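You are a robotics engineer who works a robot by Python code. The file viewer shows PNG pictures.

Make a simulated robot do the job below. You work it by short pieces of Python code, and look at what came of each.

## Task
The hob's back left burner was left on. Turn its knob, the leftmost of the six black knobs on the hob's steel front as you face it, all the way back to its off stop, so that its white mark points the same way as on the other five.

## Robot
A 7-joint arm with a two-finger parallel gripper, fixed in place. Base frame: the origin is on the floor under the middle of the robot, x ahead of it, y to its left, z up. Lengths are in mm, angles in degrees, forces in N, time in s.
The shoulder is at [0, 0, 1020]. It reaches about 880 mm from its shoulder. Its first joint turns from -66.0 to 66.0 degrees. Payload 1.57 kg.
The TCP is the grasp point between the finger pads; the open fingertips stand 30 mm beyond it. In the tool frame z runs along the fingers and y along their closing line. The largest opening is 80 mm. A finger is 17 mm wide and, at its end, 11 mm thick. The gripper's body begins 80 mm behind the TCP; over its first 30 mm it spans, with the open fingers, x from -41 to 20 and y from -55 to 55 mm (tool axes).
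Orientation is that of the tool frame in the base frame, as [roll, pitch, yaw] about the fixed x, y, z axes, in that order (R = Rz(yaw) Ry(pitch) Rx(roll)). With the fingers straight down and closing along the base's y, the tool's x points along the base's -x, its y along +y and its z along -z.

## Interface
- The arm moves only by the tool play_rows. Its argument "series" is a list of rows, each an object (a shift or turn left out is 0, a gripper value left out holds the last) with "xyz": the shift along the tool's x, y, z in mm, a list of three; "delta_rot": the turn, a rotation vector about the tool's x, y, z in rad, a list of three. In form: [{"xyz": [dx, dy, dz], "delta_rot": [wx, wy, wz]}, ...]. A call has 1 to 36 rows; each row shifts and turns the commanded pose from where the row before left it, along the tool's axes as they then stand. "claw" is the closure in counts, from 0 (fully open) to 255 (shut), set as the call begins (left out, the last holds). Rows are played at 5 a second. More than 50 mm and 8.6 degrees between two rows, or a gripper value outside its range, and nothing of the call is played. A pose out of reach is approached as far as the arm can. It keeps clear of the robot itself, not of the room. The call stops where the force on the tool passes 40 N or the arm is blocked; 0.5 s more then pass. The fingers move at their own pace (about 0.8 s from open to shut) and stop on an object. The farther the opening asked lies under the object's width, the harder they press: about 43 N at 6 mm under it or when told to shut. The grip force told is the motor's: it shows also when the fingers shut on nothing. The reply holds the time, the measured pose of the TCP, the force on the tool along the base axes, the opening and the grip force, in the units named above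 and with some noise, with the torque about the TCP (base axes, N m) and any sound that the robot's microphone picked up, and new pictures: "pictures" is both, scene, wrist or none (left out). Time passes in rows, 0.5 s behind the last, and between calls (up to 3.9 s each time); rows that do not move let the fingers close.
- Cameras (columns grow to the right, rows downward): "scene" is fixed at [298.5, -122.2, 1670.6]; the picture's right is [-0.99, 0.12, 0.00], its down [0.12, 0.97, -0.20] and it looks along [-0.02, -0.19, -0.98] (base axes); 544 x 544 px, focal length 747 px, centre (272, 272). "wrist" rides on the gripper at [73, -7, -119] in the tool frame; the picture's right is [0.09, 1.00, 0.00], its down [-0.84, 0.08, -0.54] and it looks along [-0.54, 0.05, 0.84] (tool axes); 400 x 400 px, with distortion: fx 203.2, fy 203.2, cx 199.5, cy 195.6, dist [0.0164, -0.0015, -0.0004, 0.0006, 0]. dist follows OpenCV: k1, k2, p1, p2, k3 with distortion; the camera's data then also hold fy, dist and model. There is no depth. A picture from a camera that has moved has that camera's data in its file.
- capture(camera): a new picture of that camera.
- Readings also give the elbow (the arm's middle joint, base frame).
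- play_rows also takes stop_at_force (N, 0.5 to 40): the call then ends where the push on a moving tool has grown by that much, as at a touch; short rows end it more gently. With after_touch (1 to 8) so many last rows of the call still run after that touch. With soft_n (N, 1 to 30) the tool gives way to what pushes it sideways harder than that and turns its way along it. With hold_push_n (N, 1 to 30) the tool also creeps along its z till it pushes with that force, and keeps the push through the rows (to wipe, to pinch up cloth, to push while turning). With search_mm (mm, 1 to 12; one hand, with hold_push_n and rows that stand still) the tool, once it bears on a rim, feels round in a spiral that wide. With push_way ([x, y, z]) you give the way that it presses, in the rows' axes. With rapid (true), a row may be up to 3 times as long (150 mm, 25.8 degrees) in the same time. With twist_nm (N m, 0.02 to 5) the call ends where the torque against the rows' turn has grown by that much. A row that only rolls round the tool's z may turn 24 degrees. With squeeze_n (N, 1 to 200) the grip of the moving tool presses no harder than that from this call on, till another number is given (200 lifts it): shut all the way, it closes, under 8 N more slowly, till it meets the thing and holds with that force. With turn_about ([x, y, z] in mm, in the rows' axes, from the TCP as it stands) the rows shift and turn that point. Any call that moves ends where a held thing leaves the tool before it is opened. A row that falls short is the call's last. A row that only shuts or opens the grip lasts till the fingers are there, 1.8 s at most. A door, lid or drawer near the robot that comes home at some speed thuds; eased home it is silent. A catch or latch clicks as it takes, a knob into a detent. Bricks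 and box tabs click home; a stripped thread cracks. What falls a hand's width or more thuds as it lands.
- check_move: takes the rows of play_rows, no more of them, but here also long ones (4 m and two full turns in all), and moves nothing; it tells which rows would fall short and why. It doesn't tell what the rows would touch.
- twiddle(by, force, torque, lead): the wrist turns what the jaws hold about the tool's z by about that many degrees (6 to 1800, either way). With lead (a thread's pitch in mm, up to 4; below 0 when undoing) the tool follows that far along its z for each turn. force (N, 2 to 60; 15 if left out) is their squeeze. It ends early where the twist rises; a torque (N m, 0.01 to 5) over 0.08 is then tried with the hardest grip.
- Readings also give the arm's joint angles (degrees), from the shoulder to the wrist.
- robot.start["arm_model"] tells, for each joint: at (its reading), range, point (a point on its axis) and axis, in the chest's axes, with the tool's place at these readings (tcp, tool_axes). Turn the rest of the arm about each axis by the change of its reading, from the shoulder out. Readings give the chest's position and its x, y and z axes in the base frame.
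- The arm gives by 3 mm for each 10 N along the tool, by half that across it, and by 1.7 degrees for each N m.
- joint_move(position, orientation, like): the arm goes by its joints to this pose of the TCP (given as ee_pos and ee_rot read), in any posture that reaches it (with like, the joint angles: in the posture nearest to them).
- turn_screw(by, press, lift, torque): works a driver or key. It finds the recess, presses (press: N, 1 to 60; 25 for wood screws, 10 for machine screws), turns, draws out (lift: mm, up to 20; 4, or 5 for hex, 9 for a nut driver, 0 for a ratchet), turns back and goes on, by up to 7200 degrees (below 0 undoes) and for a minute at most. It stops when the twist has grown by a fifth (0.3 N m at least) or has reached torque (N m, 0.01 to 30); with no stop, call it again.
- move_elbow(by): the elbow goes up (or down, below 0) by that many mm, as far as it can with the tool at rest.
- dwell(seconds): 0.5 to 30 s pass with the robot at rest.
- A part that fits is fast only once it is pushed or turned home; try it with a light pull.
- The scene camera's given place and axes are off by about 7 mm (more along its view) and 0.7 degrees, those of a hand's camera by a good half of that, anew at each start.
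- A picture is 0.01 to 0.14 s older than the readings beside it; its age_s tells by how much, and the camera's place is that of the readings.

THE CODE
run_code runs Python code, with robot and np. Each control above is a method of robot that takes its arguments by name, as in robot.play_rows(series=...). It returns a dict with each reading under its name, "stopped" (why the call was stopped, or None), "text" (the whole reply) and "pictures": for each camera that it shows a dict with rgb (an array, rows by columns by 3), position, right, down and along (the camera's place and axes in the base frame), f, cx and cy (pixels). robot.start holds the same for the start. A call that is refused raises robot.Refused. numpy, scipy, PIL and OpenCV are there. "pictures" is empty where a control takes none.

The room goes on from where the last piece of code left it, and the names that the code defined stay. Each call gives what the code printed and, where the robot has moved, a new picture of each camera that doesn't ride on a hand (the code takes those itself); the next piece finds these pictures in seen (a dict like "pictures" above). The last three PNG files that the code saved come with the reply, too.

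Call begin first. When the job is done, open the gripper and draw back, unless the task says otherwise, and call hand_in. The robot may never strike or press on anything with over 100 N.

Request:
begin()

```text
The code runs in /workdir/runs/start0.
t: 0.0
ee_pos: [484.4, -181.9, 1029.5]
ee_rot: [180.0, 0.0, -180.0]
ft_force: [0.3, -0.4, -0.3]
wrist_torque: [-0.02, 0.02, 0.0]
grip_width: 79.8
grip_force: 0.0
joint angles: [20.6, 30.9, 7.0, 68.9, 0.0, 73.2, -20.6]
elbow: [216.6, -82.4, 1305.5]
chest position: [0.0, -0.1, 1019.3]
chest axes: [[1.0, 0.0002, 0.0], [-0.0002, 1.0, 0.0], [0.0, 0.0, 1.0]]
at 0 s; pictures: scene
```

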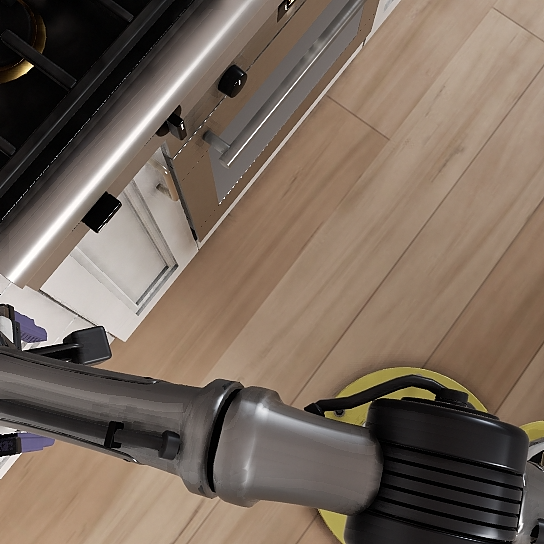

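```python
from PIL import Image
import json
print(robot.start.keys())
for k,v in robot.start.items():
    if k!='pictures': print(k, v)
def save(p,name,scale=2):
    im=Image.fromarray(np.asarray(p['rgb']).astype(np.uint8))
    im=im.resize((im.width*scale,im.height*scale),Image.LANCZOS)
    im.save(name)
r=robot.capture(camera='wrist')
print(r['text'])
for k,p in r['pictures'].items():
    print(k,{a:b for a,b in p.items() if a!='rgb'})
    save(p,k+'.png')
r2=robot.capture(camera='scene')
for k,p in r2['pictures'].items():
    print(k,{a:b for a,b in p.items() if a!='rgb'})
    save(p,k+'.png')
```

```text
dict_keys(['stopped', 'text', 't', 'ee_pos', 'ee_rot', 'ft_force', 'wrist_torque', 'grip_width', 'grip_force', 'joint angles', 'elbow', 'chest position', 'chest axes', 'pictures', 'arm_model'])
stopped None
text t: 0.0
ee_pos: [484.4, -181.9, 1029.5]
ee_rot: [180.0, 0.0, -180.0]
ft_force: [0.3, -0.4, -0.3]
wrist_torque: [-0.02, 0.02, 0.0]
grip_width: 79.8
grip_force: 0.0
joint angles: [20.6, 30.9, 7.0, 68.9, 0.0, 73.2, -20.6]
elbow: [216.6, -82.4, 1305.5]
chest position: [0.0, -0.1, 1019.3]
chest axes: [[1.0, 0.0002, 0.0], [-0.0002, 1.0, 0.0], [0.0, 0.0, 1.0]]
t 0.0
ee_pos [484.4, -181.9, 1029.5]
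ee_rot [180.0, 0.0, -180.0]
ft_force [0.3, -0.4, -0.3]
wrist_torque [-0.02, 0.02, 0.0]
grip_width 79.8
grip_force 0.0
joint angles [20.6, 30.9, 7.0, 68.9, 0.0, 73.2, -20.6]
elbow [216.6, -82.4, 1305.5]
chest position [0.0, -0.1, 1019.3]
chest axes [[1.0, 0.0002, 0.0], [-0.0002, 1.0, 0.0], [0.0, 0.0, 1.0]]
arm_model {'at': [20.55, 30.89, 6.97, 68.92, 0.0, 73.22, -20.57], 'range': [[-64.0, 64.0], [-84.0, 118.0], [-26.0, 95.0], [2.0, 147.0], [-164.0, 164.0], [-115.0, 115.0], [-172.0, 172.0]], 'point': [[0.0, 0.0, -118.0], [0.0, 0.0, 0.0], [88.8, -33.3, 158.6], [216.2, -81.1, 286.9], [307.3, -115.2, 287.5], [484.3, -181.6, 230.5], [484.3, -181.6, 164.5]], 'axis': [[0.0, 0.0, -1.0], [0.3511, 0.9363, 0.0], [0.3511, 0.9363, 0.0], [0.3511, 0.9363, 0.0], [0.8965, -0.3362, -0.2887], [0.3511, 0.9363, 0.0], [0.0, -0.0001, -1.0]], 'slides': [False, False, False, False, False, False, False], 'tcp': [484.3, -181.6, 9.5], 'tool_axes': [[-1.0, -0.0003, 0.0], [-0.0003, 1.0, -0.0001], [0.0, -0.0001, -1.0]]}
taken
wrist {'position': array([ 411. , -188.4, 1148.1]), 'right': array([-0.0906,  0.9959, -0.0014]), 'down': array([0.8365, 0.0768, 0.5426]), 'along': array([ 0.5405,  0.048 , -0.84  ]), 'f': 203.2, 'cx': 199.5, 'cy': 195.6, 'fy': 203.2, 'dist': array([ 0.0164, -0.0015, -0.0004,  0.0006,  0.    ]), 'model': 'radial', 'age_s': 0.092}
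scene {'position': array([ 298.5, -122.2, 1670.6]), 'right': array([-0.9925,  0.1223,  0.    ]), 'down': array([ 0.1199,  0.9733, -0.1956]), 'along': array([-0.0239, -0.1941, -0.9807]), 'f': 747.3, 'cx': 272.0, 'cy': 272.0, 'age_s': 0.097}
at 0 s; pictures: wrist.png, scene.png
```

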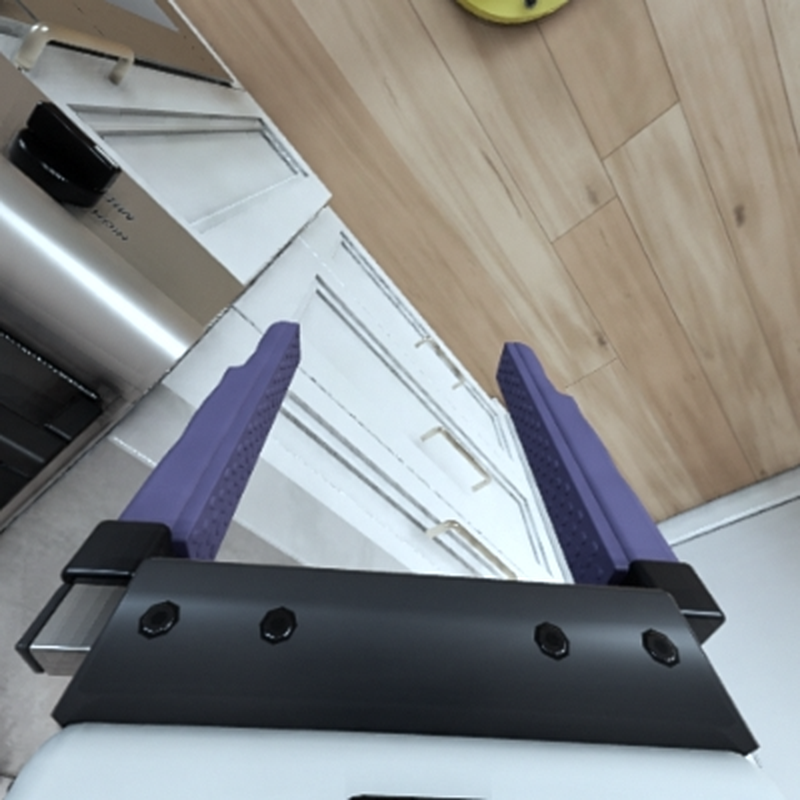

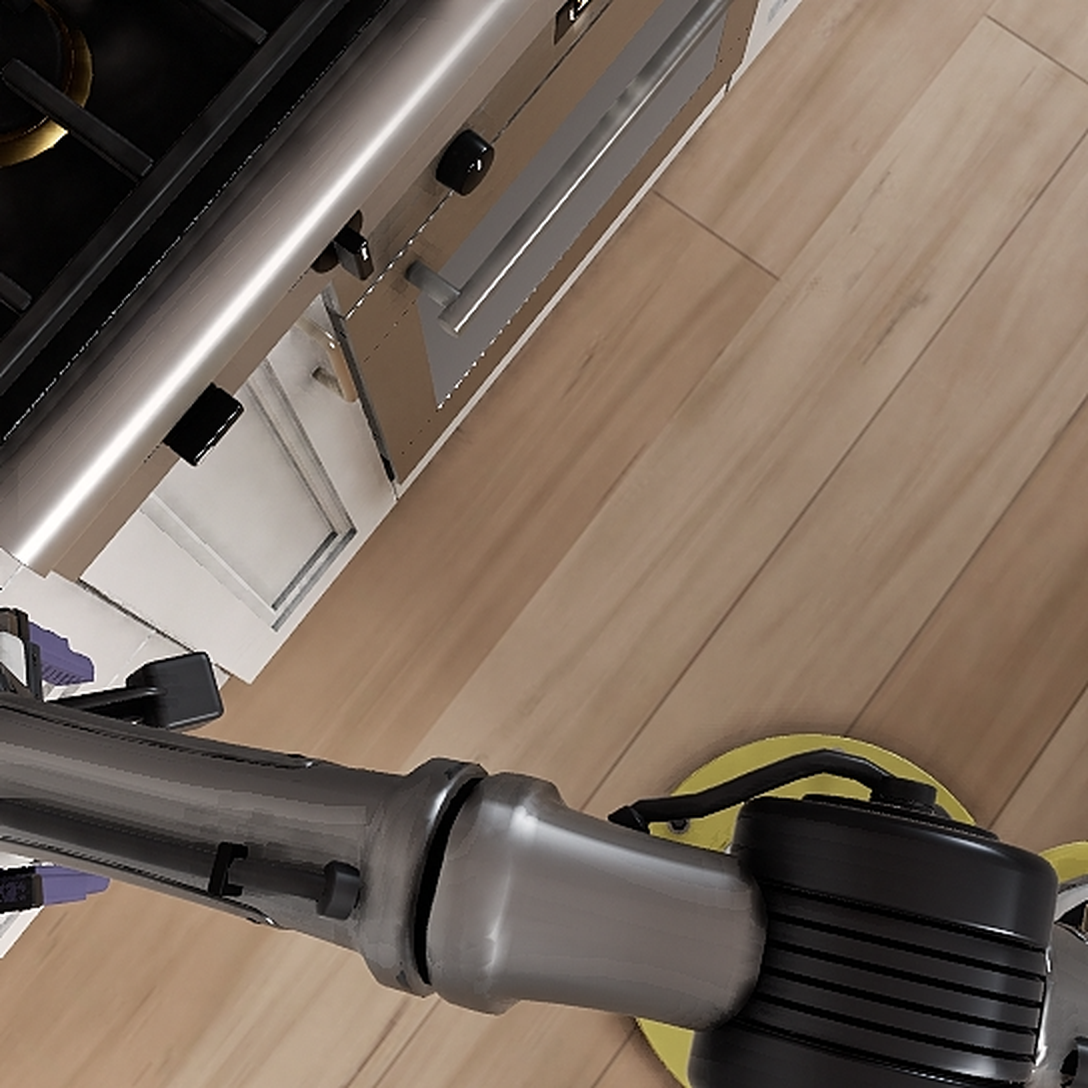

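```python
import cv2
from scipy.spatial.transform import Rotation as Rot
W0=r['pictures']['wrist']; S0=r2['pictures']['scene']
def ray(p,u,v):
    if 'dist' in p and p['dist'] is not None:
        K=np.array([[p['f'],0,p['cx']],[0,p.get('fy',p['f']),p['cy']],[0,0,1]])
        x,y=cv2.undistortPoints(np.array([[[u,v]]],float),K,np.array(p['dist'],float))[0,0]
    else:
        x=(u-p['cx'])/p['f'];y=(v-p['cy'])/p['f']
    d=np.array(p['right'])*x+np.array(p['down'])*y+np.array(p['along'])
    return np.array(p['position'],float),d/np.linalg.norm(d)
def tri(rays):
    A=np.zeros((3,3));b=np.zeros(3)
    for o,d in rays:
        M=np.eye(3)-np.outer(d,d);A+=M;b+=M@o
    X=np.linalg.solve(A,b)
    return X,[np.linalg.norm((np.eye(3)-np.outer(d,d))@(X-o)) for o,d in rays]
def proj(p,X):
    d=np.array(X,float)-np.array(p['position'])
    c=np.array([d@p['right'],d@p['down'],d@p['along']])
    x,y=c[0]/c[2],c[1]/c[2]
    if 'dist' in p and p['dist'] is not None:
        k1,k2,p1,p2,k3=p['dist'];r2_=x*x+y*y
        f=1+k1*r2_+k2*r2_**2+k3*r2_**3
        x,y=x*f+2*p1*x*y+p2*(r2_+2*x*x), y*f+p1*(r2_+2*y*y)+2*p2*x*y
    return np.array([p['cx']+p['f']*x,p['cy']+p.get('fy',p['f'])*y])
def onz(p,u,v,z):
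    o,d=ray(p,u,v);return o+d*(z-o[2])/d[2]
def crop(p,box,name,scale=6,gamma=1.0):
    a=np.asarray(p['rgb']).astype(float)/255
    a=(a**gamma*255).astype(np.uint8)
    im=Image.fromarray(a).crop(box)
    im=im.resize((im.width*scale,im.height*scale),Image.BICUBIC);im.save(name)
print(tri([ray(W0,35,75),ray(S0,102,212)]))
print('corner',tri([ray(W0,122,143),ray(S0,23,288)]))
print('cab corner',tri([ray(W0,165,98),ray(S0,124,342)]))
crop(S0,(60,50,260,250),'a.png',5,0.6)
crop(W0,(0,20,140,160),'b.png',7,0.6)
```

```text
(array([ 443.95604025, -358.08331327,  904.8155175 ]), [np.float64(7.184529364798691), np.float64(7.184529364798837)])
corner (array([ 572.58235844, -326.94032163,  749.51750251]), [np.float64(15.521449892038993), np.float64(15.521449892039113)])
cab corner (array([ 458.07364522, -234.35993872,  809.1510203 ]), [np.float64(2.6660264679354344), np.float64(2.6660264679356045)])
at 0 s; pictures: a.png, b.png
```

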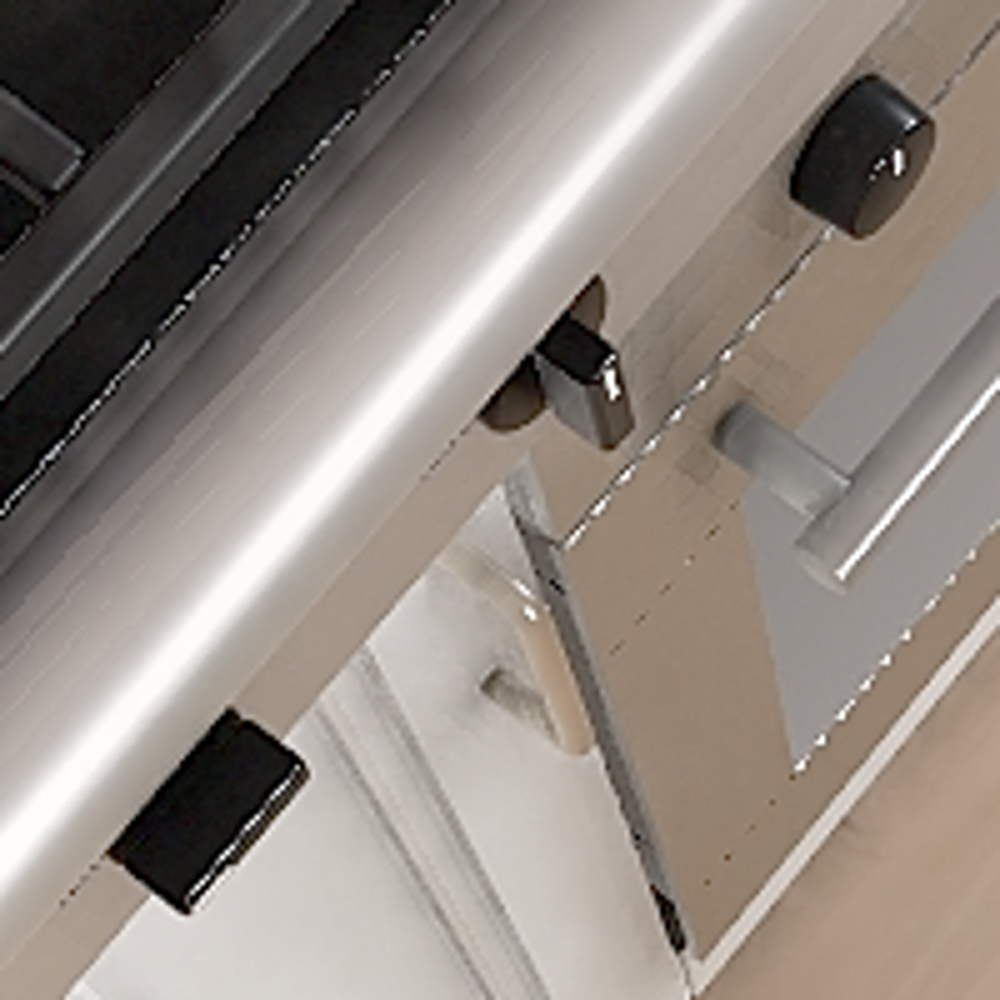

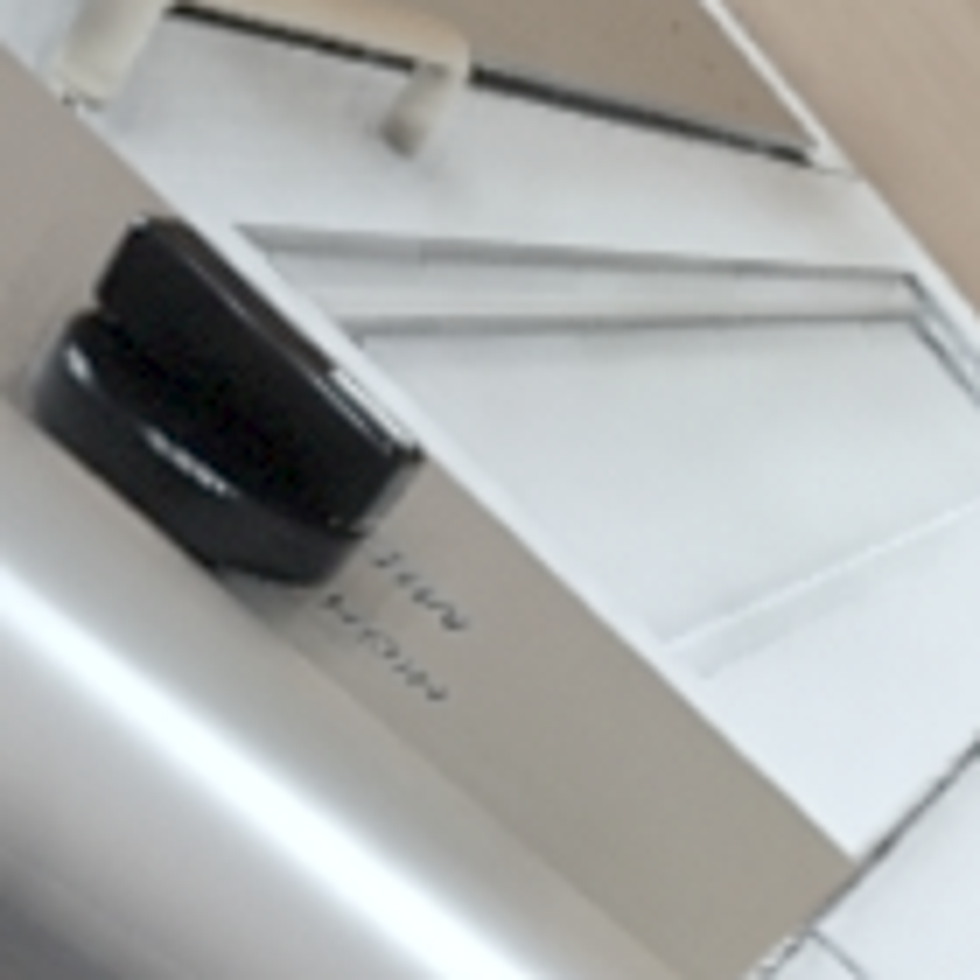

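```python
a=onz(S0,13,277,950);b=onz(S0,250,3,950);print(a,b,(b-a)/np.linalg.norm(b-a))
a=onz(S0,124,342,100);b=onz(S0,364,46,100);print(a,b,(b-a)/np.linalg.norm(b-a))
for z in (860,880,905):
    print(z,onz(S0,107,218,z),onz(S0,182,128,z))
print(tri([ray(W0,60,85),ray(S0,97.5,232)]),tri([ray(W0,22,51),ray(S0,121.5,204)]))
am=robot.start['arm_model']
def fk(q):
    T=np.eye(4)
    pts=[]
    for i in range(7):
        ax=np.array(am['axis'][i]);ax=ax/np.linalg.norm(ax);p=np.array(am['point'][i])
        pts.append((T@np.r_[p,1])[:3]+[0,0,1019.3])
        R=Rot.from_rotvec(ax*np.radians(q[i]-am['at'][i])).as_matrix()
        M=np.eye(4);M[:3,:3]=R;M[:3,3]=p-R@p
        T=T@M
    tcp=(T@np.r_[am['tcp'],1])[:3]+[0,0,1019.3]
    R=T[:3,:3]@np.array(am['tool_axes']).T
    return tcp,R,pts
print(fk(am['at']))
```

```text
[ 533.96525351 -290.95594104  950.        ] [ 268.54451787 -556.04598993  950.        ] [-0.70754741 -0.70666588  0.        ]
[ 587.60361107 -322.09968551  100.        ] [ -12.27562163 -929.00484833  100.        ] [-0.70297807 -0.71121152  0.        ]
860 [ 454.96901993 -366.60795824  860.        ] [ 360.84281959 -462.92188739  860.        ]
880 [ 451.10844703 -360.57766073  880.        ] [ 359.30463011 -454.51522844  880.        ]
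905 [ 446.28273089 -353.03978883  905.        ] [ 357.38189326 -444.00690475  905.        ]
(array([ 451.4659548 , -338.48283575,  899.31653262]), [np.float64(7.212604735466711), np.float64(7.212604735466774)]) (array([ 423.63884607, -363.90247006,  904.72368885]), [np.float64(6.480915690780615), np.float64(6.480915690780542)])
(array([ 484.3, -181.6, 1028.8]), array([[-1.e+00, -3.e-04,  0.e+00],
       [-3.e-04,  1.e+00, -1.e-04],
       [ 0.e+00, -1.e-04, -1.e+00]]), [array([  0. ,   0. , 901.3]), array([   0. ,    0. , 1019.3]), array([  88.8,  -33.3, 1177.9]), array([ 216.2,  -81.1, 1306.2]), array([ 307.3, -115.2, 1306.8]), array([ 484.3, -181.6, 1249.8]), array([ 484.3, -181.6, 1183.8])])
at 0 s; pictures: none, as the robot has not moved
```

```python
N=np.array([1,-1,0])/np.sqrt(2);L=np.array([1,1,0])/np.sqrt(2);U=np.array([0,0,1.])
def H(s,t,z): return N*s+L*t+U*z
def toH(X): return np.array([X@N,X@L,X[2]])
def Rtool(pitch,roll,yaw=0):
    # pitch: fingers below level; roll about tool z (0 = camera below, + = clockwise as facing)
    z=N*np.cos(np.radians(pitch))-U*np.sin(np.radians(pitch))
    y=L.copy();x=np.cross(y,z)
    R=np.c_[x,y,z]
    return Rot.from_euler('z',yaw,degrees=True).as_matrix()@R@Rot.from_euler('z',roll,degrees=True).as_matrix()
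last=robot.start
def pose(r=None):
    r=r or last
    return np.array(r['ee_pos'],float),Rot.from_euler('xyz',r['ee_rot'],degrees=True).as_matrix()
def mkrows(p0,R0,p1,R1,step=20,astep=5):
    rv=Rot.from_matrix(R0.T@R1).as_rotvec()
    n=int(max(1,np.ceil(np.linalg.norm(p1-p0)/step),np.ceil(np.degrees(np.linalg.norm(rv))/astep)))
    rows=[];R=R0.copy()
    for i in range(n):
        rows.append({'xyz':(R.T@((p1-p0)/n)).tolist(),'delta_rot':(rv/n).tolist()})
        R=R@Rot.from_rotvec(rv/n).as_matrix()
    return rows
p0,R0=pose()
pv,Rv=H(440,50,900),Rtool(33,0)
rows=mkrows(p0,R0,pv,Rv)
print(len(rows));c=robot.check_move(series=rows);print(c)
for roll in (-90,90):
    rows2=rows+mkrows(pv,Rv,H(500,60,900),Rtool(0,roll),200,30)+mkrows(H(500,60,900),Rtool(0,roll),H(560,60,900),Rtool(0,roll),200,30)+mkrows(H(560,60,900),Rtool(0,roll),H(560,60,900),Rtool(0,roll+95),200,30)
    print(roll,len(rows2),robot.check_move(series=rows2)['text'])
```

```text
15
{'stopped': None, 'text': 'every row is in reach', 'every row is in reach': '', 'pictures': {}}
-90 24 would fall short: row 19, 20, 21, 22, 23, 24 (row 19: joint 3, 5 at its end (1 is at the shoulder); short by 4.0 mm and 4.0 degrees; another posture of the arm reaches the last pose)
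90 24 would fall short: row 16, 17, 18, 19, 20, 21, 22, 23, 24 (row 16: joint 3, 7 at its end (1 is at the shoulder); short by 12.0 mm and 18.0 degrees; no clear posture reaches the last pose from here; it does with the tool turned by [-1.0, -1.0, 15.0] degrees about the base axes)
at 0 s; pictures: scene
```

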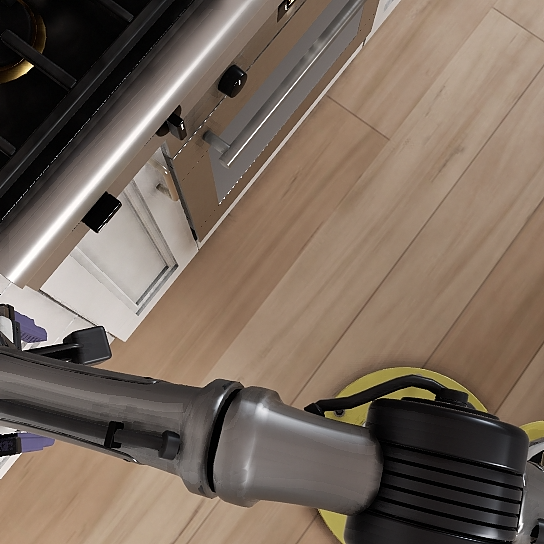

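```python
def brief(r):
    p,R=pose(r)
    print('stopped',r['stopped'],'t',r['t'],'H',toH(p).round(1),'rot',r['ee_rot'],'F',r['ft_force'],'T',r['wrist_torque'],'w',r['grip_width'],'gf',r['grip_force'],'q',r['joint angles'],'elbow',r['elbow'])
def go(p1,R1,step=20,astep=5,**kw):
    global last
    p0,R0=pose()
    rows=mkrows(p0,R0,np.array(p1,float),R1,step,astep)
    c=robot.check_move(series=rows)
    if 'every row is in reach' not in c['text']:
        print('NOT MOVED',c['text']);return None
    last=robot.play_rows(series=rows,**kw);brief(last);return last
def wshot(name,scale=2,gamma=1.0,flip=True):
    p=robot.capture(camera='wrist')['pictures']['wrist']
    a=(np.asarray(p['rgb']).astype(float)/255)**gamma*255
    im=Image.fromarray(a.astype(np.uint8))
    if flip: im=im.rotate(180)
    im.resize((im.width*scale,im.height*scale),Image.BICUBIC).save(name)
    return p
go(pv,Rv)
W1=wshot('w.png',3,0.8)
```

```text
stopped None t 5.3 H [439.   48.3 900.1] rot [179.7, 57.2, 134.7] F [-0.4, -0.2, 0.0] T [0.02, 0.0, 0.0] w 79.8 gf 0.0 q [34.2, -36.0, 95.6, 84.7, -156.5, 22.8, 164.1] elbow [55.7, -40.7, 1239.1]
at 5 s; pictures: scene, w.png
```

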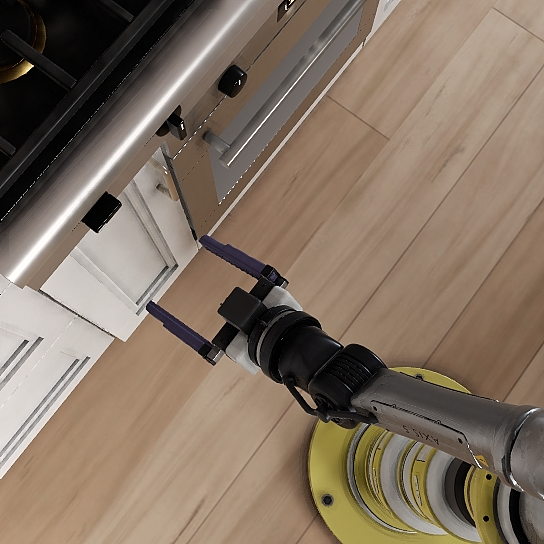

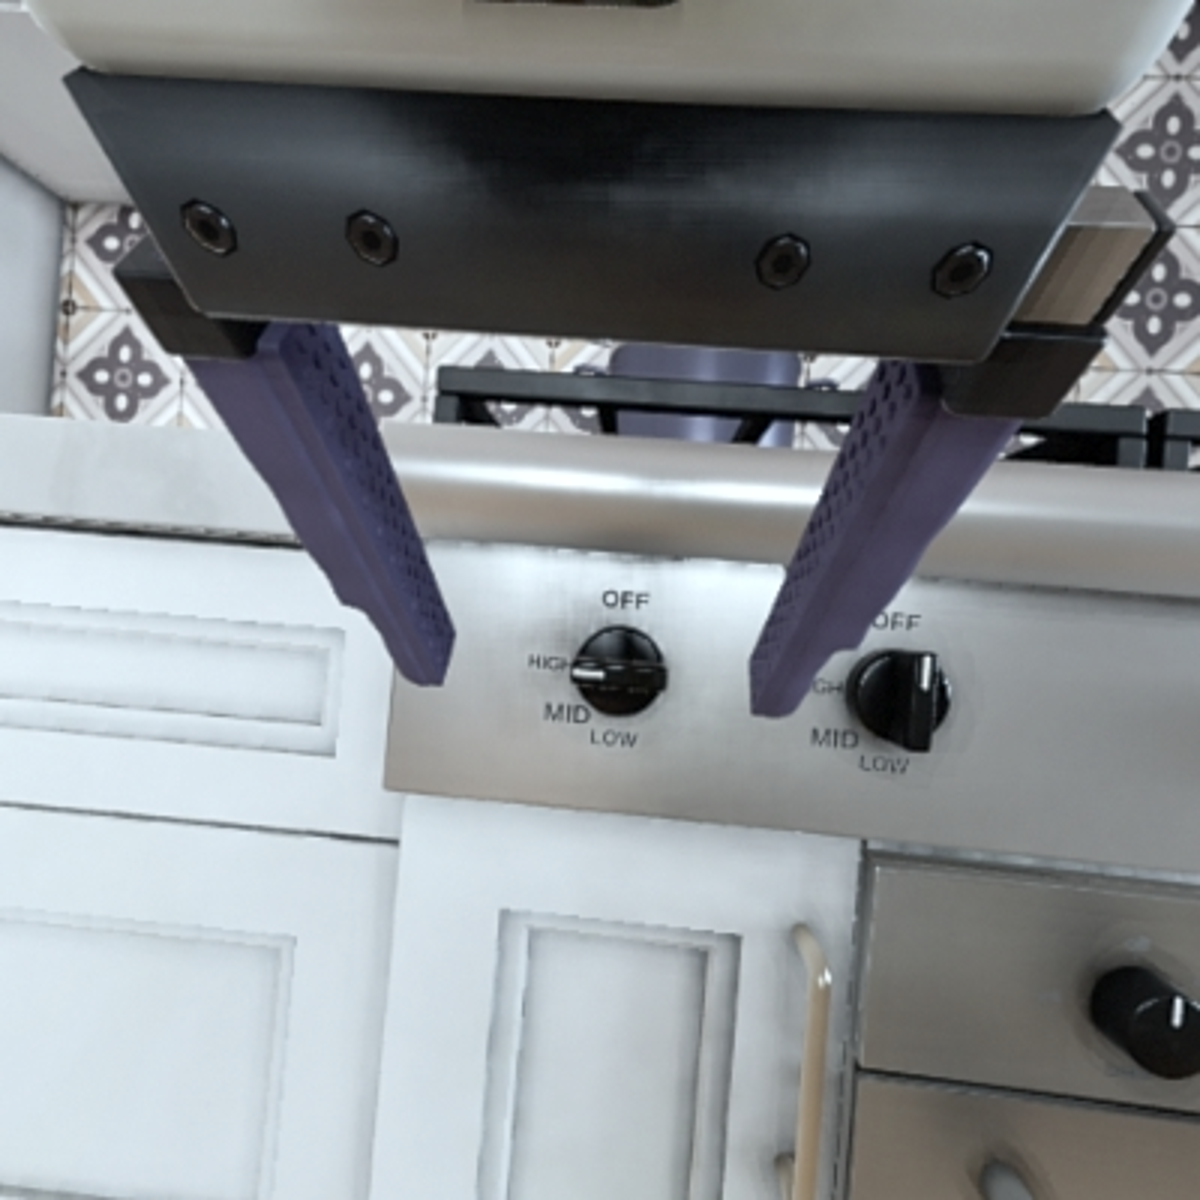

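```python
from scipy.optimize import least_squares
rng=np.array(am['range'])
def ik(p,R,q0,w=0.02):
    q0=np.array(q0,float)
    def f(q):
        t,Rr,_=fk(q)
        return np.r_[t-p,300*Rot.from_matrix(R.T@Rr).as_rotvec(),w*(q-q0)]
    s=least_squares(f,np.clip(q0,rng[:,0]+1,rng[:,1]-1),bounds=(rng[:,0],rng[:,1]))
    return s.x.round(1),np.linalg.norm(s.fun[:6]).round(2)
print(fk(last['joint angles'])[0],last['ee_pos'])
crop(W1,(160,140,230,210),'a.png',12,0.7)
def fl(u,v): return (400-u/3-0.5,400-v/3-0.5)
print(toH(tri([ray(W1,*fl(588,676)),ray(W0,53.5,78.5)])[0]),tri([ray(W1,*fl(588,676)),ray(W0,53.5,78.5)]))
for s_,pit,roll in [(440,33,0),(470,15,0),(480,0,0),(480,0,-90),(500,0,-90),(550,0,-90),(550,0,0)]:
    q,e=ik(H(s_,55,880),Rtool(pit,roll),[38,-10,70,90,0,-50,roll])
    print(s_,pit,roll,q,e,[toH(x).round() for x in fk(q)[2][2:6]])
```

```text
[ 345.2969377  -275.92089725  898.82910973] [344.6, -276.3, 900.1]
[564.68903686  59.73308725 873.61980645] (array([ 441.53311829, -357.05777617,  873.61980645]), [np.float64(0.5281730421351725), np.float64(0.5281730421352575)])
440 33 0 [ 32.8  -9.4  69.8 101.9  16.1 -39.7  -5.8] 0.01 [array([ -30.,   -6., 1202.]), array([ 141.,   31., 1268.]), array([ 196.,   42., 1188.]), array([ 254.,   55., 1000.])]
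470 15 0 [ 32.9  -3.7  81.2  90.6  13.1 -63.4  -2.8] 0.0 [array([ -12.,   -3., 1204.]), array([ 171.,   37., 1216.]), array([ 217.,   47., 1131.]), array([257.,  55., 937.])]
480 0 0 [ 33.    4.7  88.7  79.   12.1 -82.5  -1.6] 0.01 [array([  15.,    3., 1203.]), array([ 194.,   41., 1164.]), array([ 233.,   50., 1076.]), array([259.,  55., 880.])]
480 0 -90 [ 33.    4.7  88.7  79.   12.1 -82.5 -91.6] 0.01 [array([  15.,    3., 1203.]), array([ 194.,   41., 1164.]), array([ 233.,   50., 1076.]), array([259.,  55., 880.])]
500 0 -90 [ 33.8   7.8  86.1  76.5  11.3 -80.5 -91.9] 0.01 [array([  25.,    5., 1202.]), array([ 204.,   40., 1161.]), array([ 246.,   49., 1074.]), array([279.,  55., 880.])]
550 0 -90 [ 35.5  15.6  79.1  70.5   9.8 -75.4 -92.5] 0.01 [array([  49.,    8., 1197.]), array([ 228.,   38., 1154.]), array([ 279.,   47., 1071.]), array([329.,  55., 880.])]
550 0 0 [ 35.5  15.6  79.1  70.5   9.8 -75.4  -2.5] 0.01 [array([  49.,    8., 1197.]), array([ 228.,   38., 1154.]), array([ 279.,   47., 1071.]), array([329.,  55., 880.])]
at 5 s; pictures: a.png
```

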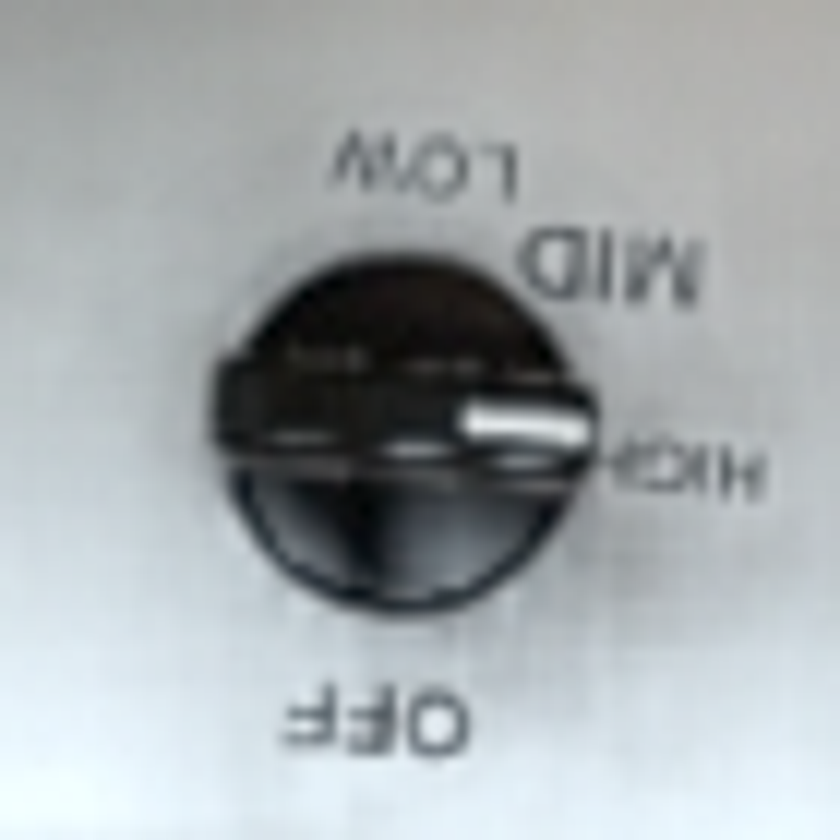

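```python
qa=np.array(last['joint angles'])
pt,Rt=H(450,50,895),Rtool(28,0)
qb,e=ik(pt,Rt,[33,-9,75,100,10,-45,0]);print(qb,e)
for a in np.linspace(0,1,11):
    t,R,pts=fk(qa+(qb-qa)*a)
    tips=[toH(t+R@np.array(v)).round() for v in ([0,50,30],[0,-50,30],[90,0,-119])]
    print(round(a,1),tips)
```

```text
[ 33.9 -10.9  71.9 100.5  14.1 -44.   -5. ] 0.0
0.0 [array([464.,  99., 883.]), array([465.,  -1., 882.]), array([290.,  49., 888.])]
0.1 [array([439.,  88., 845.]), array([436., -12., 849.]), array([267.,  43., 882.])]
0.2 [array([408.,  93., 816.]), array([408.,  -7., 819.]), array([246.,  45., 880.])]
0.3 [array([382., 112., 801.]), array([386.,  12., 798.]), array([230.,  52., 880.])]
0.4 [array([365., 138., 799.]), array([375.,  39., 786.]), array([222.,  63., 880.])]
0.5 [array([362., 164., 808.]), array([377.,  68., 786.]), array([222.,  75., 880.])]
0.6 [array([373., 183., 825.]), array([392.,  89., 796.]), array([231.,  85., 879.])]
0.7 [array([396., 188., 844.]), array([417.,  95., 813.]), array([247.,  91., 876.])]
0.8 [array([425., 177., 861.]), array([445.,  82., 835.]), array([268.,  88., 874.])]
0.9 [array([455., 147., 874.]), array([467.,  49., 859.]), array([289.,  75., 872.])]
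1.0 [array([477., 100., 881.]), array([477.,   0., 881.]), array([303.,  50., 872.])]
at 5 s; pictures: none, as the robot has not moved
```

```python
last=robot.joint_move(position=pt.tolist(),orientation=Rot.from_matrix(Rt).as_euler('xyz',degrees=True).tolist(),like=qb.tolist())
brief(last)
W2=wshot('w.png',3,0.8)
```

```text
stopped None t 9.9 H [451.3  50.3 894.8] rot [179.5, 62.0, 134.5] F [0.9, -0.2, 0.3] T [0.02, 0.04, -0.01] w 79.8 gf 0.1 q [34.2, -11.2, 72.7, 100.0, 13.4, -43.8, -4.4] elbow [118.8, -78.9, 1263.2]
at 10 s; pictures: scene, w.png
```

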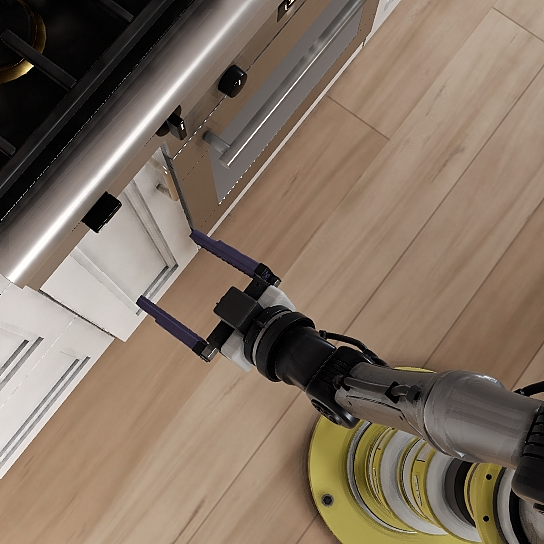

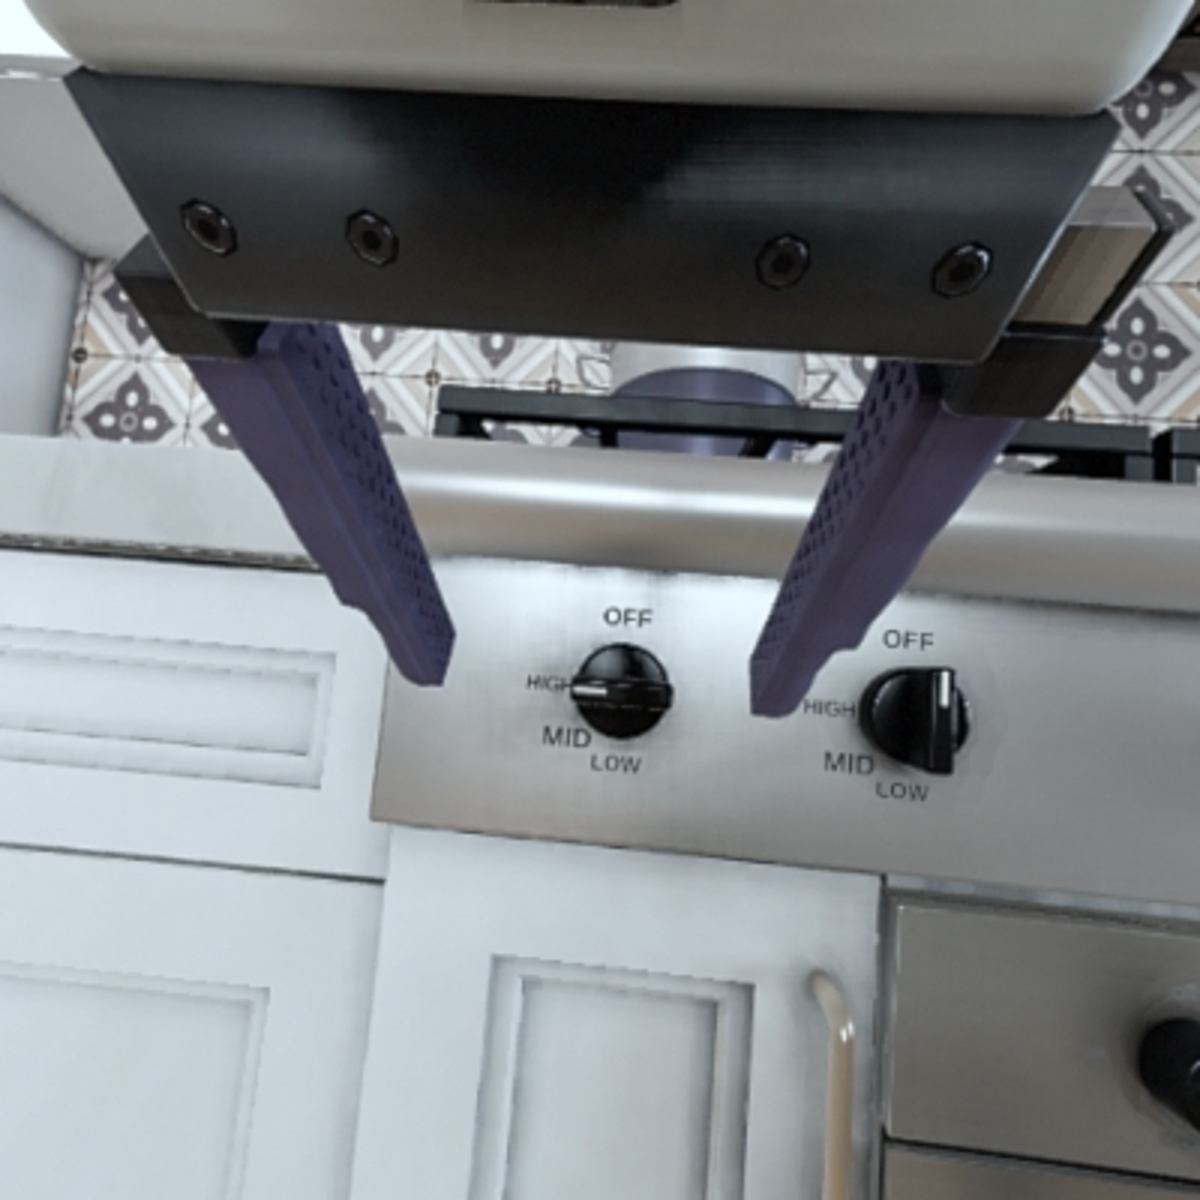

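```python
go(H(500,48,874),Rtool(0,0),step=10,astep=4)
robot.dwell(seconds=0.5)
W3=wshot('w3.png',3,0.8); P3=pose()
go(H(500,48,874),Rtool(0,80),step=10,astep=8)
robot.dwell(seconds=0.5)
W4=wshot('w4.png',3,0.8); P4=pose()
go(H(500,48,874),Rtool(0,-90),step=10,astep=8)
robot.dwell(seconds=0.5)
W5=wshot('w5.png',3,0.8); P5=pose()
```

```text
stopped None t 11.9 H [499.5  47.2 873.8] rot [-96.8, 89.7, -141.8] F [-0.1, 0.6, 0.8] T [0.02, 0.0, -0.02] w 79.8 gf 0.0 q [35.4, 10.2, 84.6, 77.5, 9.6, -82.4, -1.4] elbow [177.3, -123.4, 1158.4]
stopped None t 15.0 H [499.3  47.6 874.3] rot [90.0, 9.8, 45.2] F [0.5, 0.1, -0.1] T [0.04, 0.02, 0.0] w 79.8 gf 0.0 q [35.2, 11.3, 82.7, 78.9, 9.7, -83.1, 79.0] elbow [177.7, -130.7, 1161.9]
stopped None t 20.3 H [498.9  49.  875.1] rot [-90.0, -0.4, -135.3] F [-0.1, -0.2, -0.1] T [0.02, 0.01, -0.02] w 79.8 gf 0.0 q [34.8, 15.4, 76.9, 83.6, 10.4, -85.9, -91.2] elbow [193.2, -135.3, 1162.3]
at 21 s; pictures: scene, w3.png, w4.png, w5.png
```

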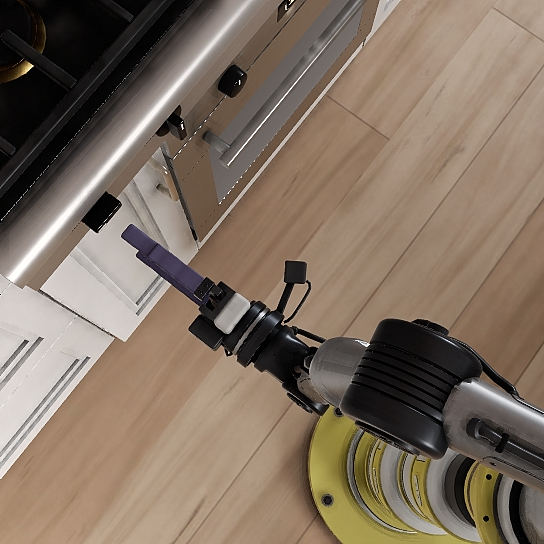

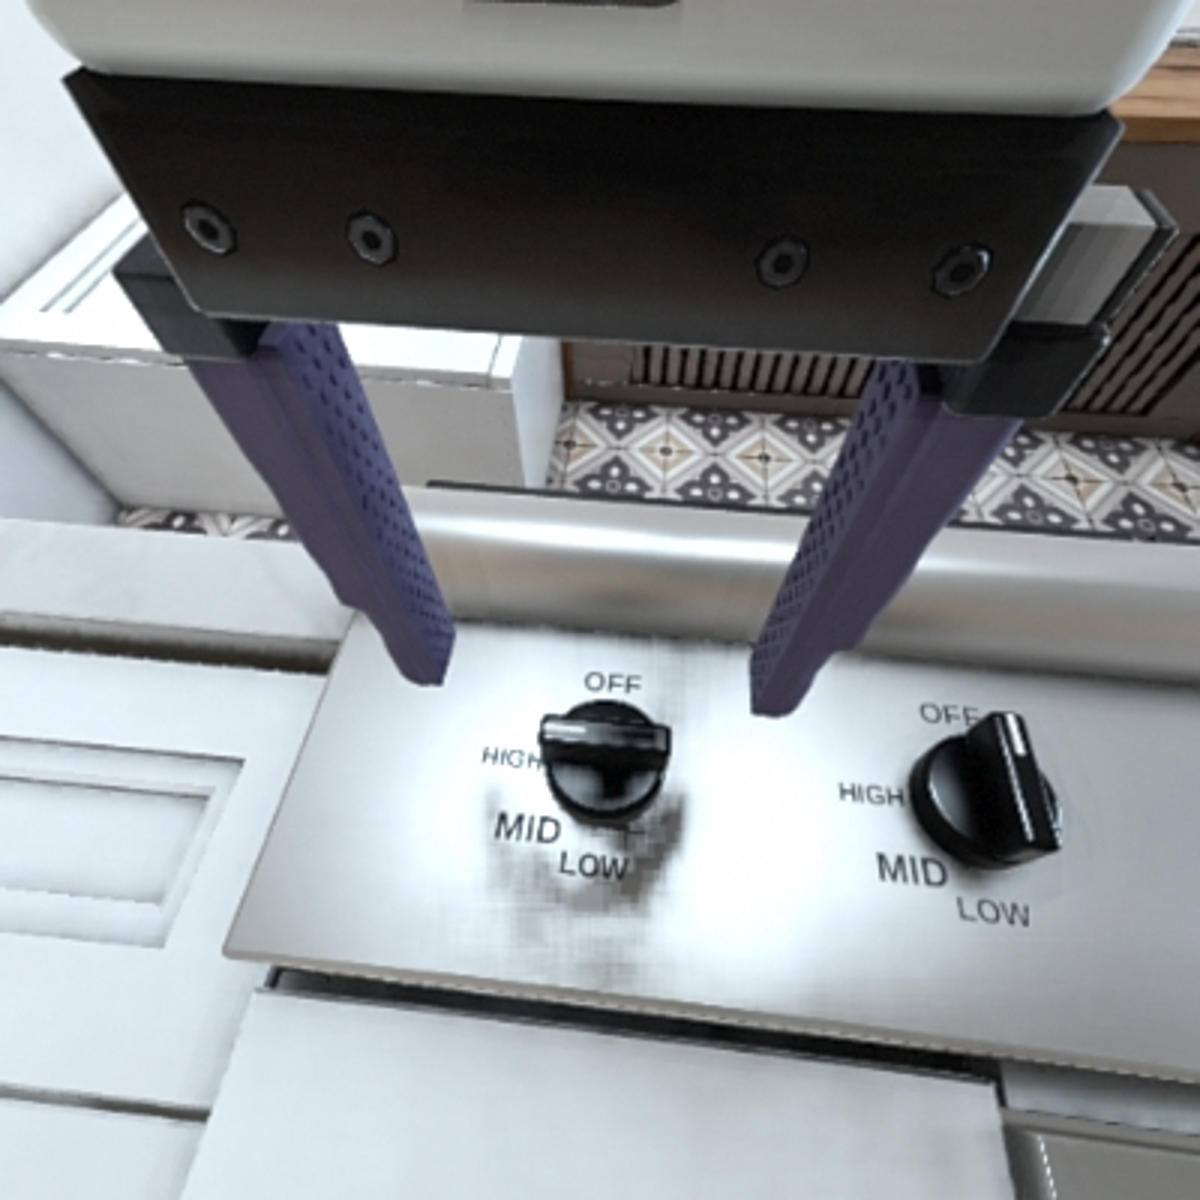

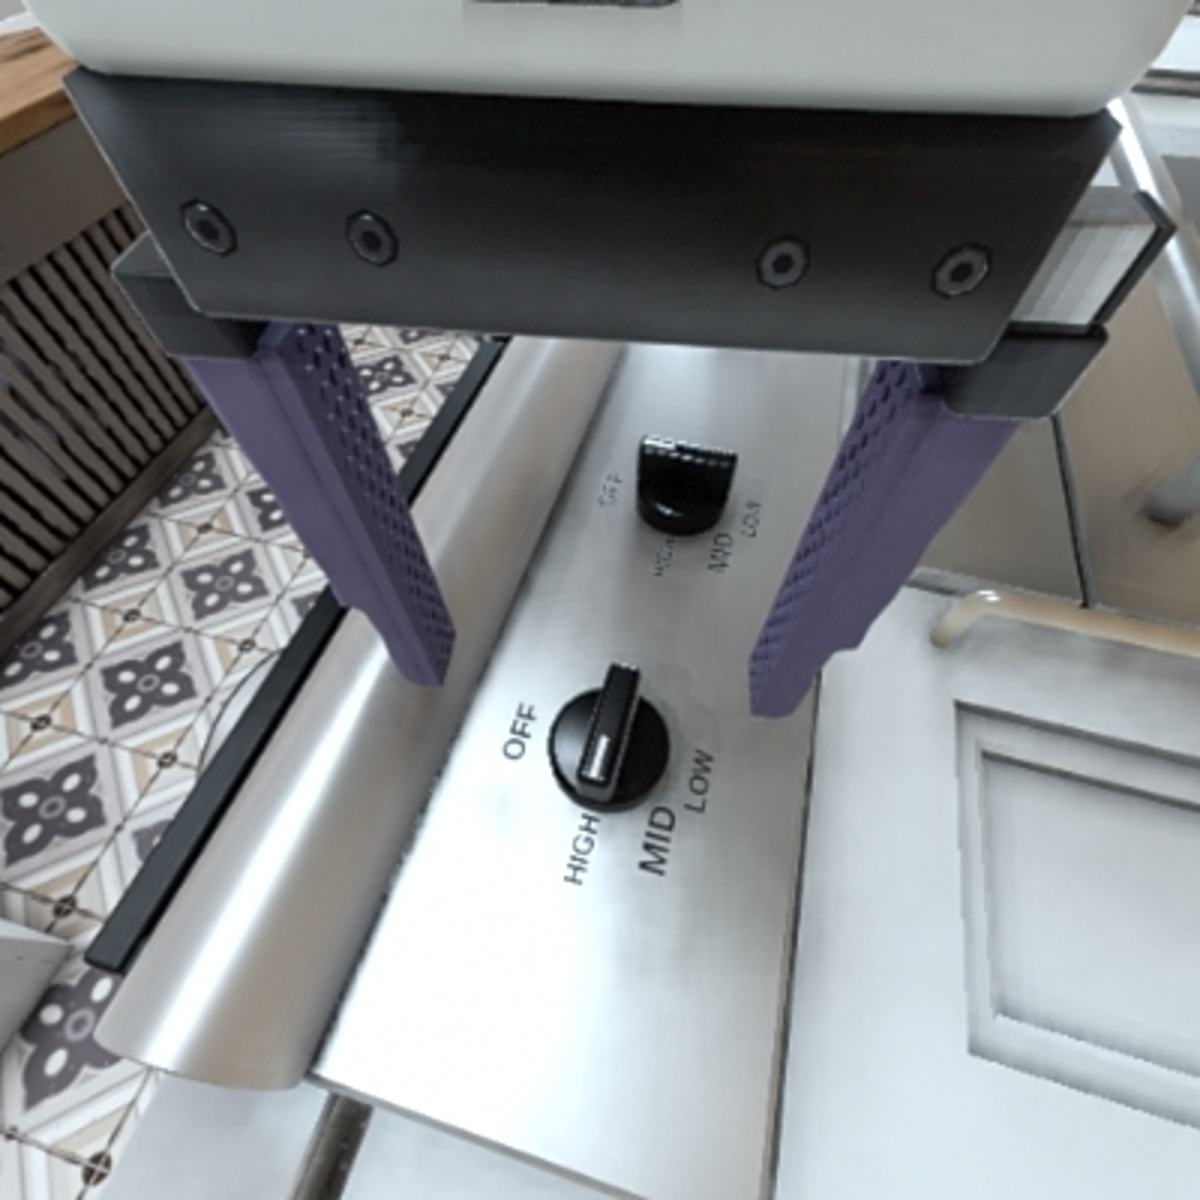

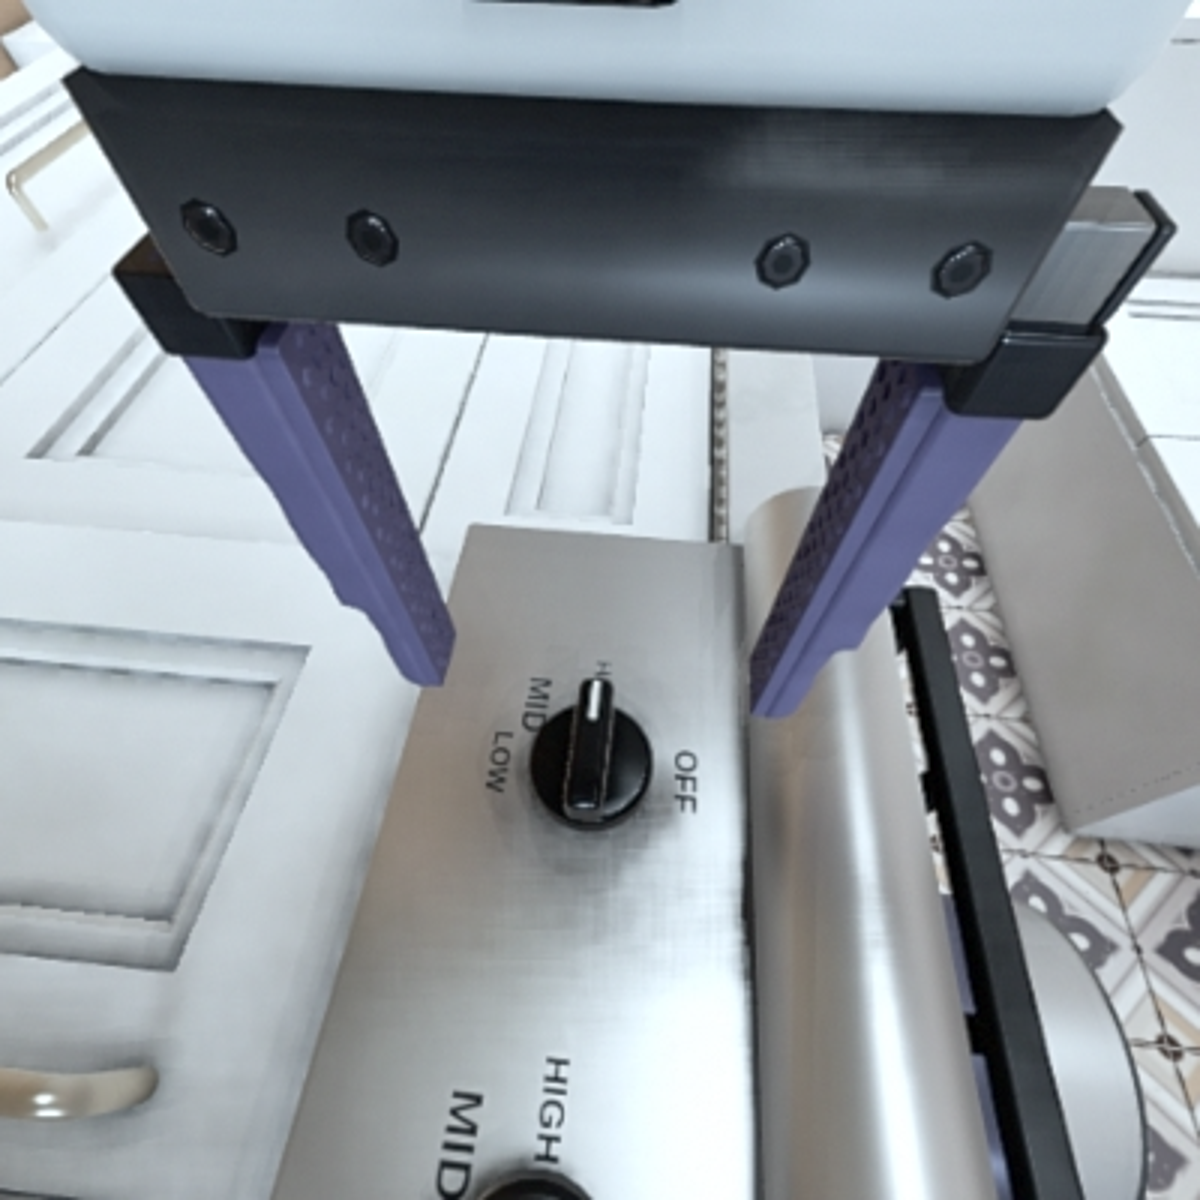

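```python
obs={
 'm1':{1:(588,676),2:(589,692),3:(565,726),4:(598,757),5:(596,700)},
 'm2':{1:(927,675),2:(945,689),3:(1016,736),4:(659,443)},
 'OFF1':{1:(626,600),2:(628,617),3:(613,682),4:(520,731),5:(685,782)},
 'LOW1':{1:(613,738),2:(615,763),3:(594,865),4:(700,779),5:(498,762)},
 'MID1':{1:(567,713),2:(566,737),3:(528,828),4:(657,840)},
 'corner':{1:(384,789),2:(370,820),3:(222,955),5:(470,524)},
 'MID2':{1:(834,738),2:(849,763),3:(911,870),4:(720,553),5:(462,1143)},
 'LOW2':{1:(884,764),2:(902,791),3:(993,912),4:(752,519)},
 'HIGH2':{2:(830,708),3:(871,795),5:(552,1110)},
 'barc':{1:(619,678),2:(622,694),3:(605,730),4:(611,722),5:(591,742)},
}
Ws={1:W1,2:W2,3:W3,4:W4,5:W5}
def adj(p,x):
    C=np.c_[p['right'],p['down'],p['along']]
    C2=C@Rot.from_rotvec(x[:3]).as_matrix()
    q=dict(p);q['right'],q['down'],q['along']=C2.T;q['position']=np.array(p['position'])+C@x[3:6];return q
keys=list(obs)
X0=[tri([ray(Ws[i],*fl(*uv)) for i,uv in obs[k].items()])[0] for k in keys]
def res(x):
    out=[x[:3]/np.radians(0.5)*0.5,x[3:6]/3*0.5]
    for j,k in enumerate(keys):
        for i,uv in obs[k].items():
            out.append(proj(adj(Ws[i],x),x[6+3*j:9+3*j])-fl(*uv))
    return np.concatenate(out)
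sol=least_squares(res,np.r_[np.zeros(6),np.ravel(X0)],x_scale='jac')
he=sol.x[:6];print(np.degrees(he[:3]),he[3:],np.sqrt(np.mean(sol.fun**2)))
PT={}
for j,k in enumerate(keys):
    PT[k]=sol.x[6+3*j:9+3*j];print(k,toH(X0[j]).round(1),toH(PT[k]).round(1))
A=np.array([toH(PT[k]) for k in ['OFF1','LOW1','MID1','corner','MID2','LOW2','HIGH2']])
print(np.linalg.lstsq(np.c_[np.ones(len(A)),A[:,1]-48,A[:,2]-874],A[:,0],rcond=None)[0])
# fingertips in the tool frame
p5,R5=P5
for y in (40,-40):
  for xx in (-8.5,0,8.5):
    uv=proj(adj(W5,he),p5+R5@np.array([xx,y,30]));print(xx,y,((399.5-uv)*3).round())
```

```text
[ 0.09830115  0.5112781  -1.01796034] [-1.97118123 -0.74791013 -1.52210732] 0.4534787546232527
m1 [561.9  59.  873.3] [564.8  58.9 872.5]
m2 [564.3 -83.1 885.5] [565.3 -84.  887. ]
OFF1 [596.4  45.7 907.3] [599.8  46.1 907.2]
LOW1 [595.3  46.5 839.8] [598.7  45.5 838.5]
MID1 [598.   70.2 850.4] [600.4  70.  848.4]
corner [598.2 158.2 804.6] [601.9 158.8 800.5]
MID2 [597.1 -57.9 848.9] [600.1 -60.3 849.9]
LOW2 [598.7 -82.6 838.9] [599.2 -83.9 840. ]
HIGH2 [595.5 -48.1 871.9] [599.  -50.4 873.5]
barc [564.   45.8 873.3] [566.9  45.5 872.7]
[ 5.99883497e+02  7.30334212e-03 -9.09941575e-03]
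-8.5 40 [463. 638.]
0 40 [456. 665.]
8.5 40 [449. 693.]
-8.5 -40 [748. 666.]
0 -40 [749. 694.]
8.5 -40 [750. 723.]
at 21 s; pictures: none, as the robot has not moved
```

```python
KT,KZ=45.7,872.8
last=robot.play_rows(series=[{'xyz':[0,0,0]}]*3,claw=150);brief(last)
go(H(530,KT,KZ),Rtool(0,-90),step=5,astep=4,stop_at_force=5)
last=robot.dwell(seconds=0.5);brief(last)
W6=wshot('w6.png',3,0.8); P6=pose()
crop(W6,(150,120,250,220),'a.png',10,0.7)
```

```text
stopped None t 21.9 H [498.9  49.  875.1] rot [-90.1, -0.3, -135.2] F [-0.2, -0.5, -0.3] T [0.01, 0.01, -0.01] w 32.6 gf 0.1 q [34.8, 15.4, 76.9, 83.6, 10.4, -86.0, -91.0] elbow [193.2, -135.3, 1162.3]
stopped None t 23.9 H [528.7  45.2 871.9] rot [-89.7, 0.0, -134.7] F [0.6, -0.5, 0.3] T [0.02, 0.0, 0.01] w 32.6 gf 0.1 q [36.7, 19.2, 74.2, 78.9, 8.2, -82.6, -91.1] elbow [194.9, -142.9, 1153.7]
stopped None t 24.4 H [528.6  45.2 871.7] rot [-89.6, 0.0, -134.7] F [0.3, -0.2, -0.1] T [-0.01, -0.01, 0.01] w 32.6 gf 0.0 q [36.8, 19.2, 74.2, 78.8, 8.0, -82.7, -91.0] elbow [194.9, -142.9, 1153.7]
at 24 s; pictures: scene, w6.png, a.png
```

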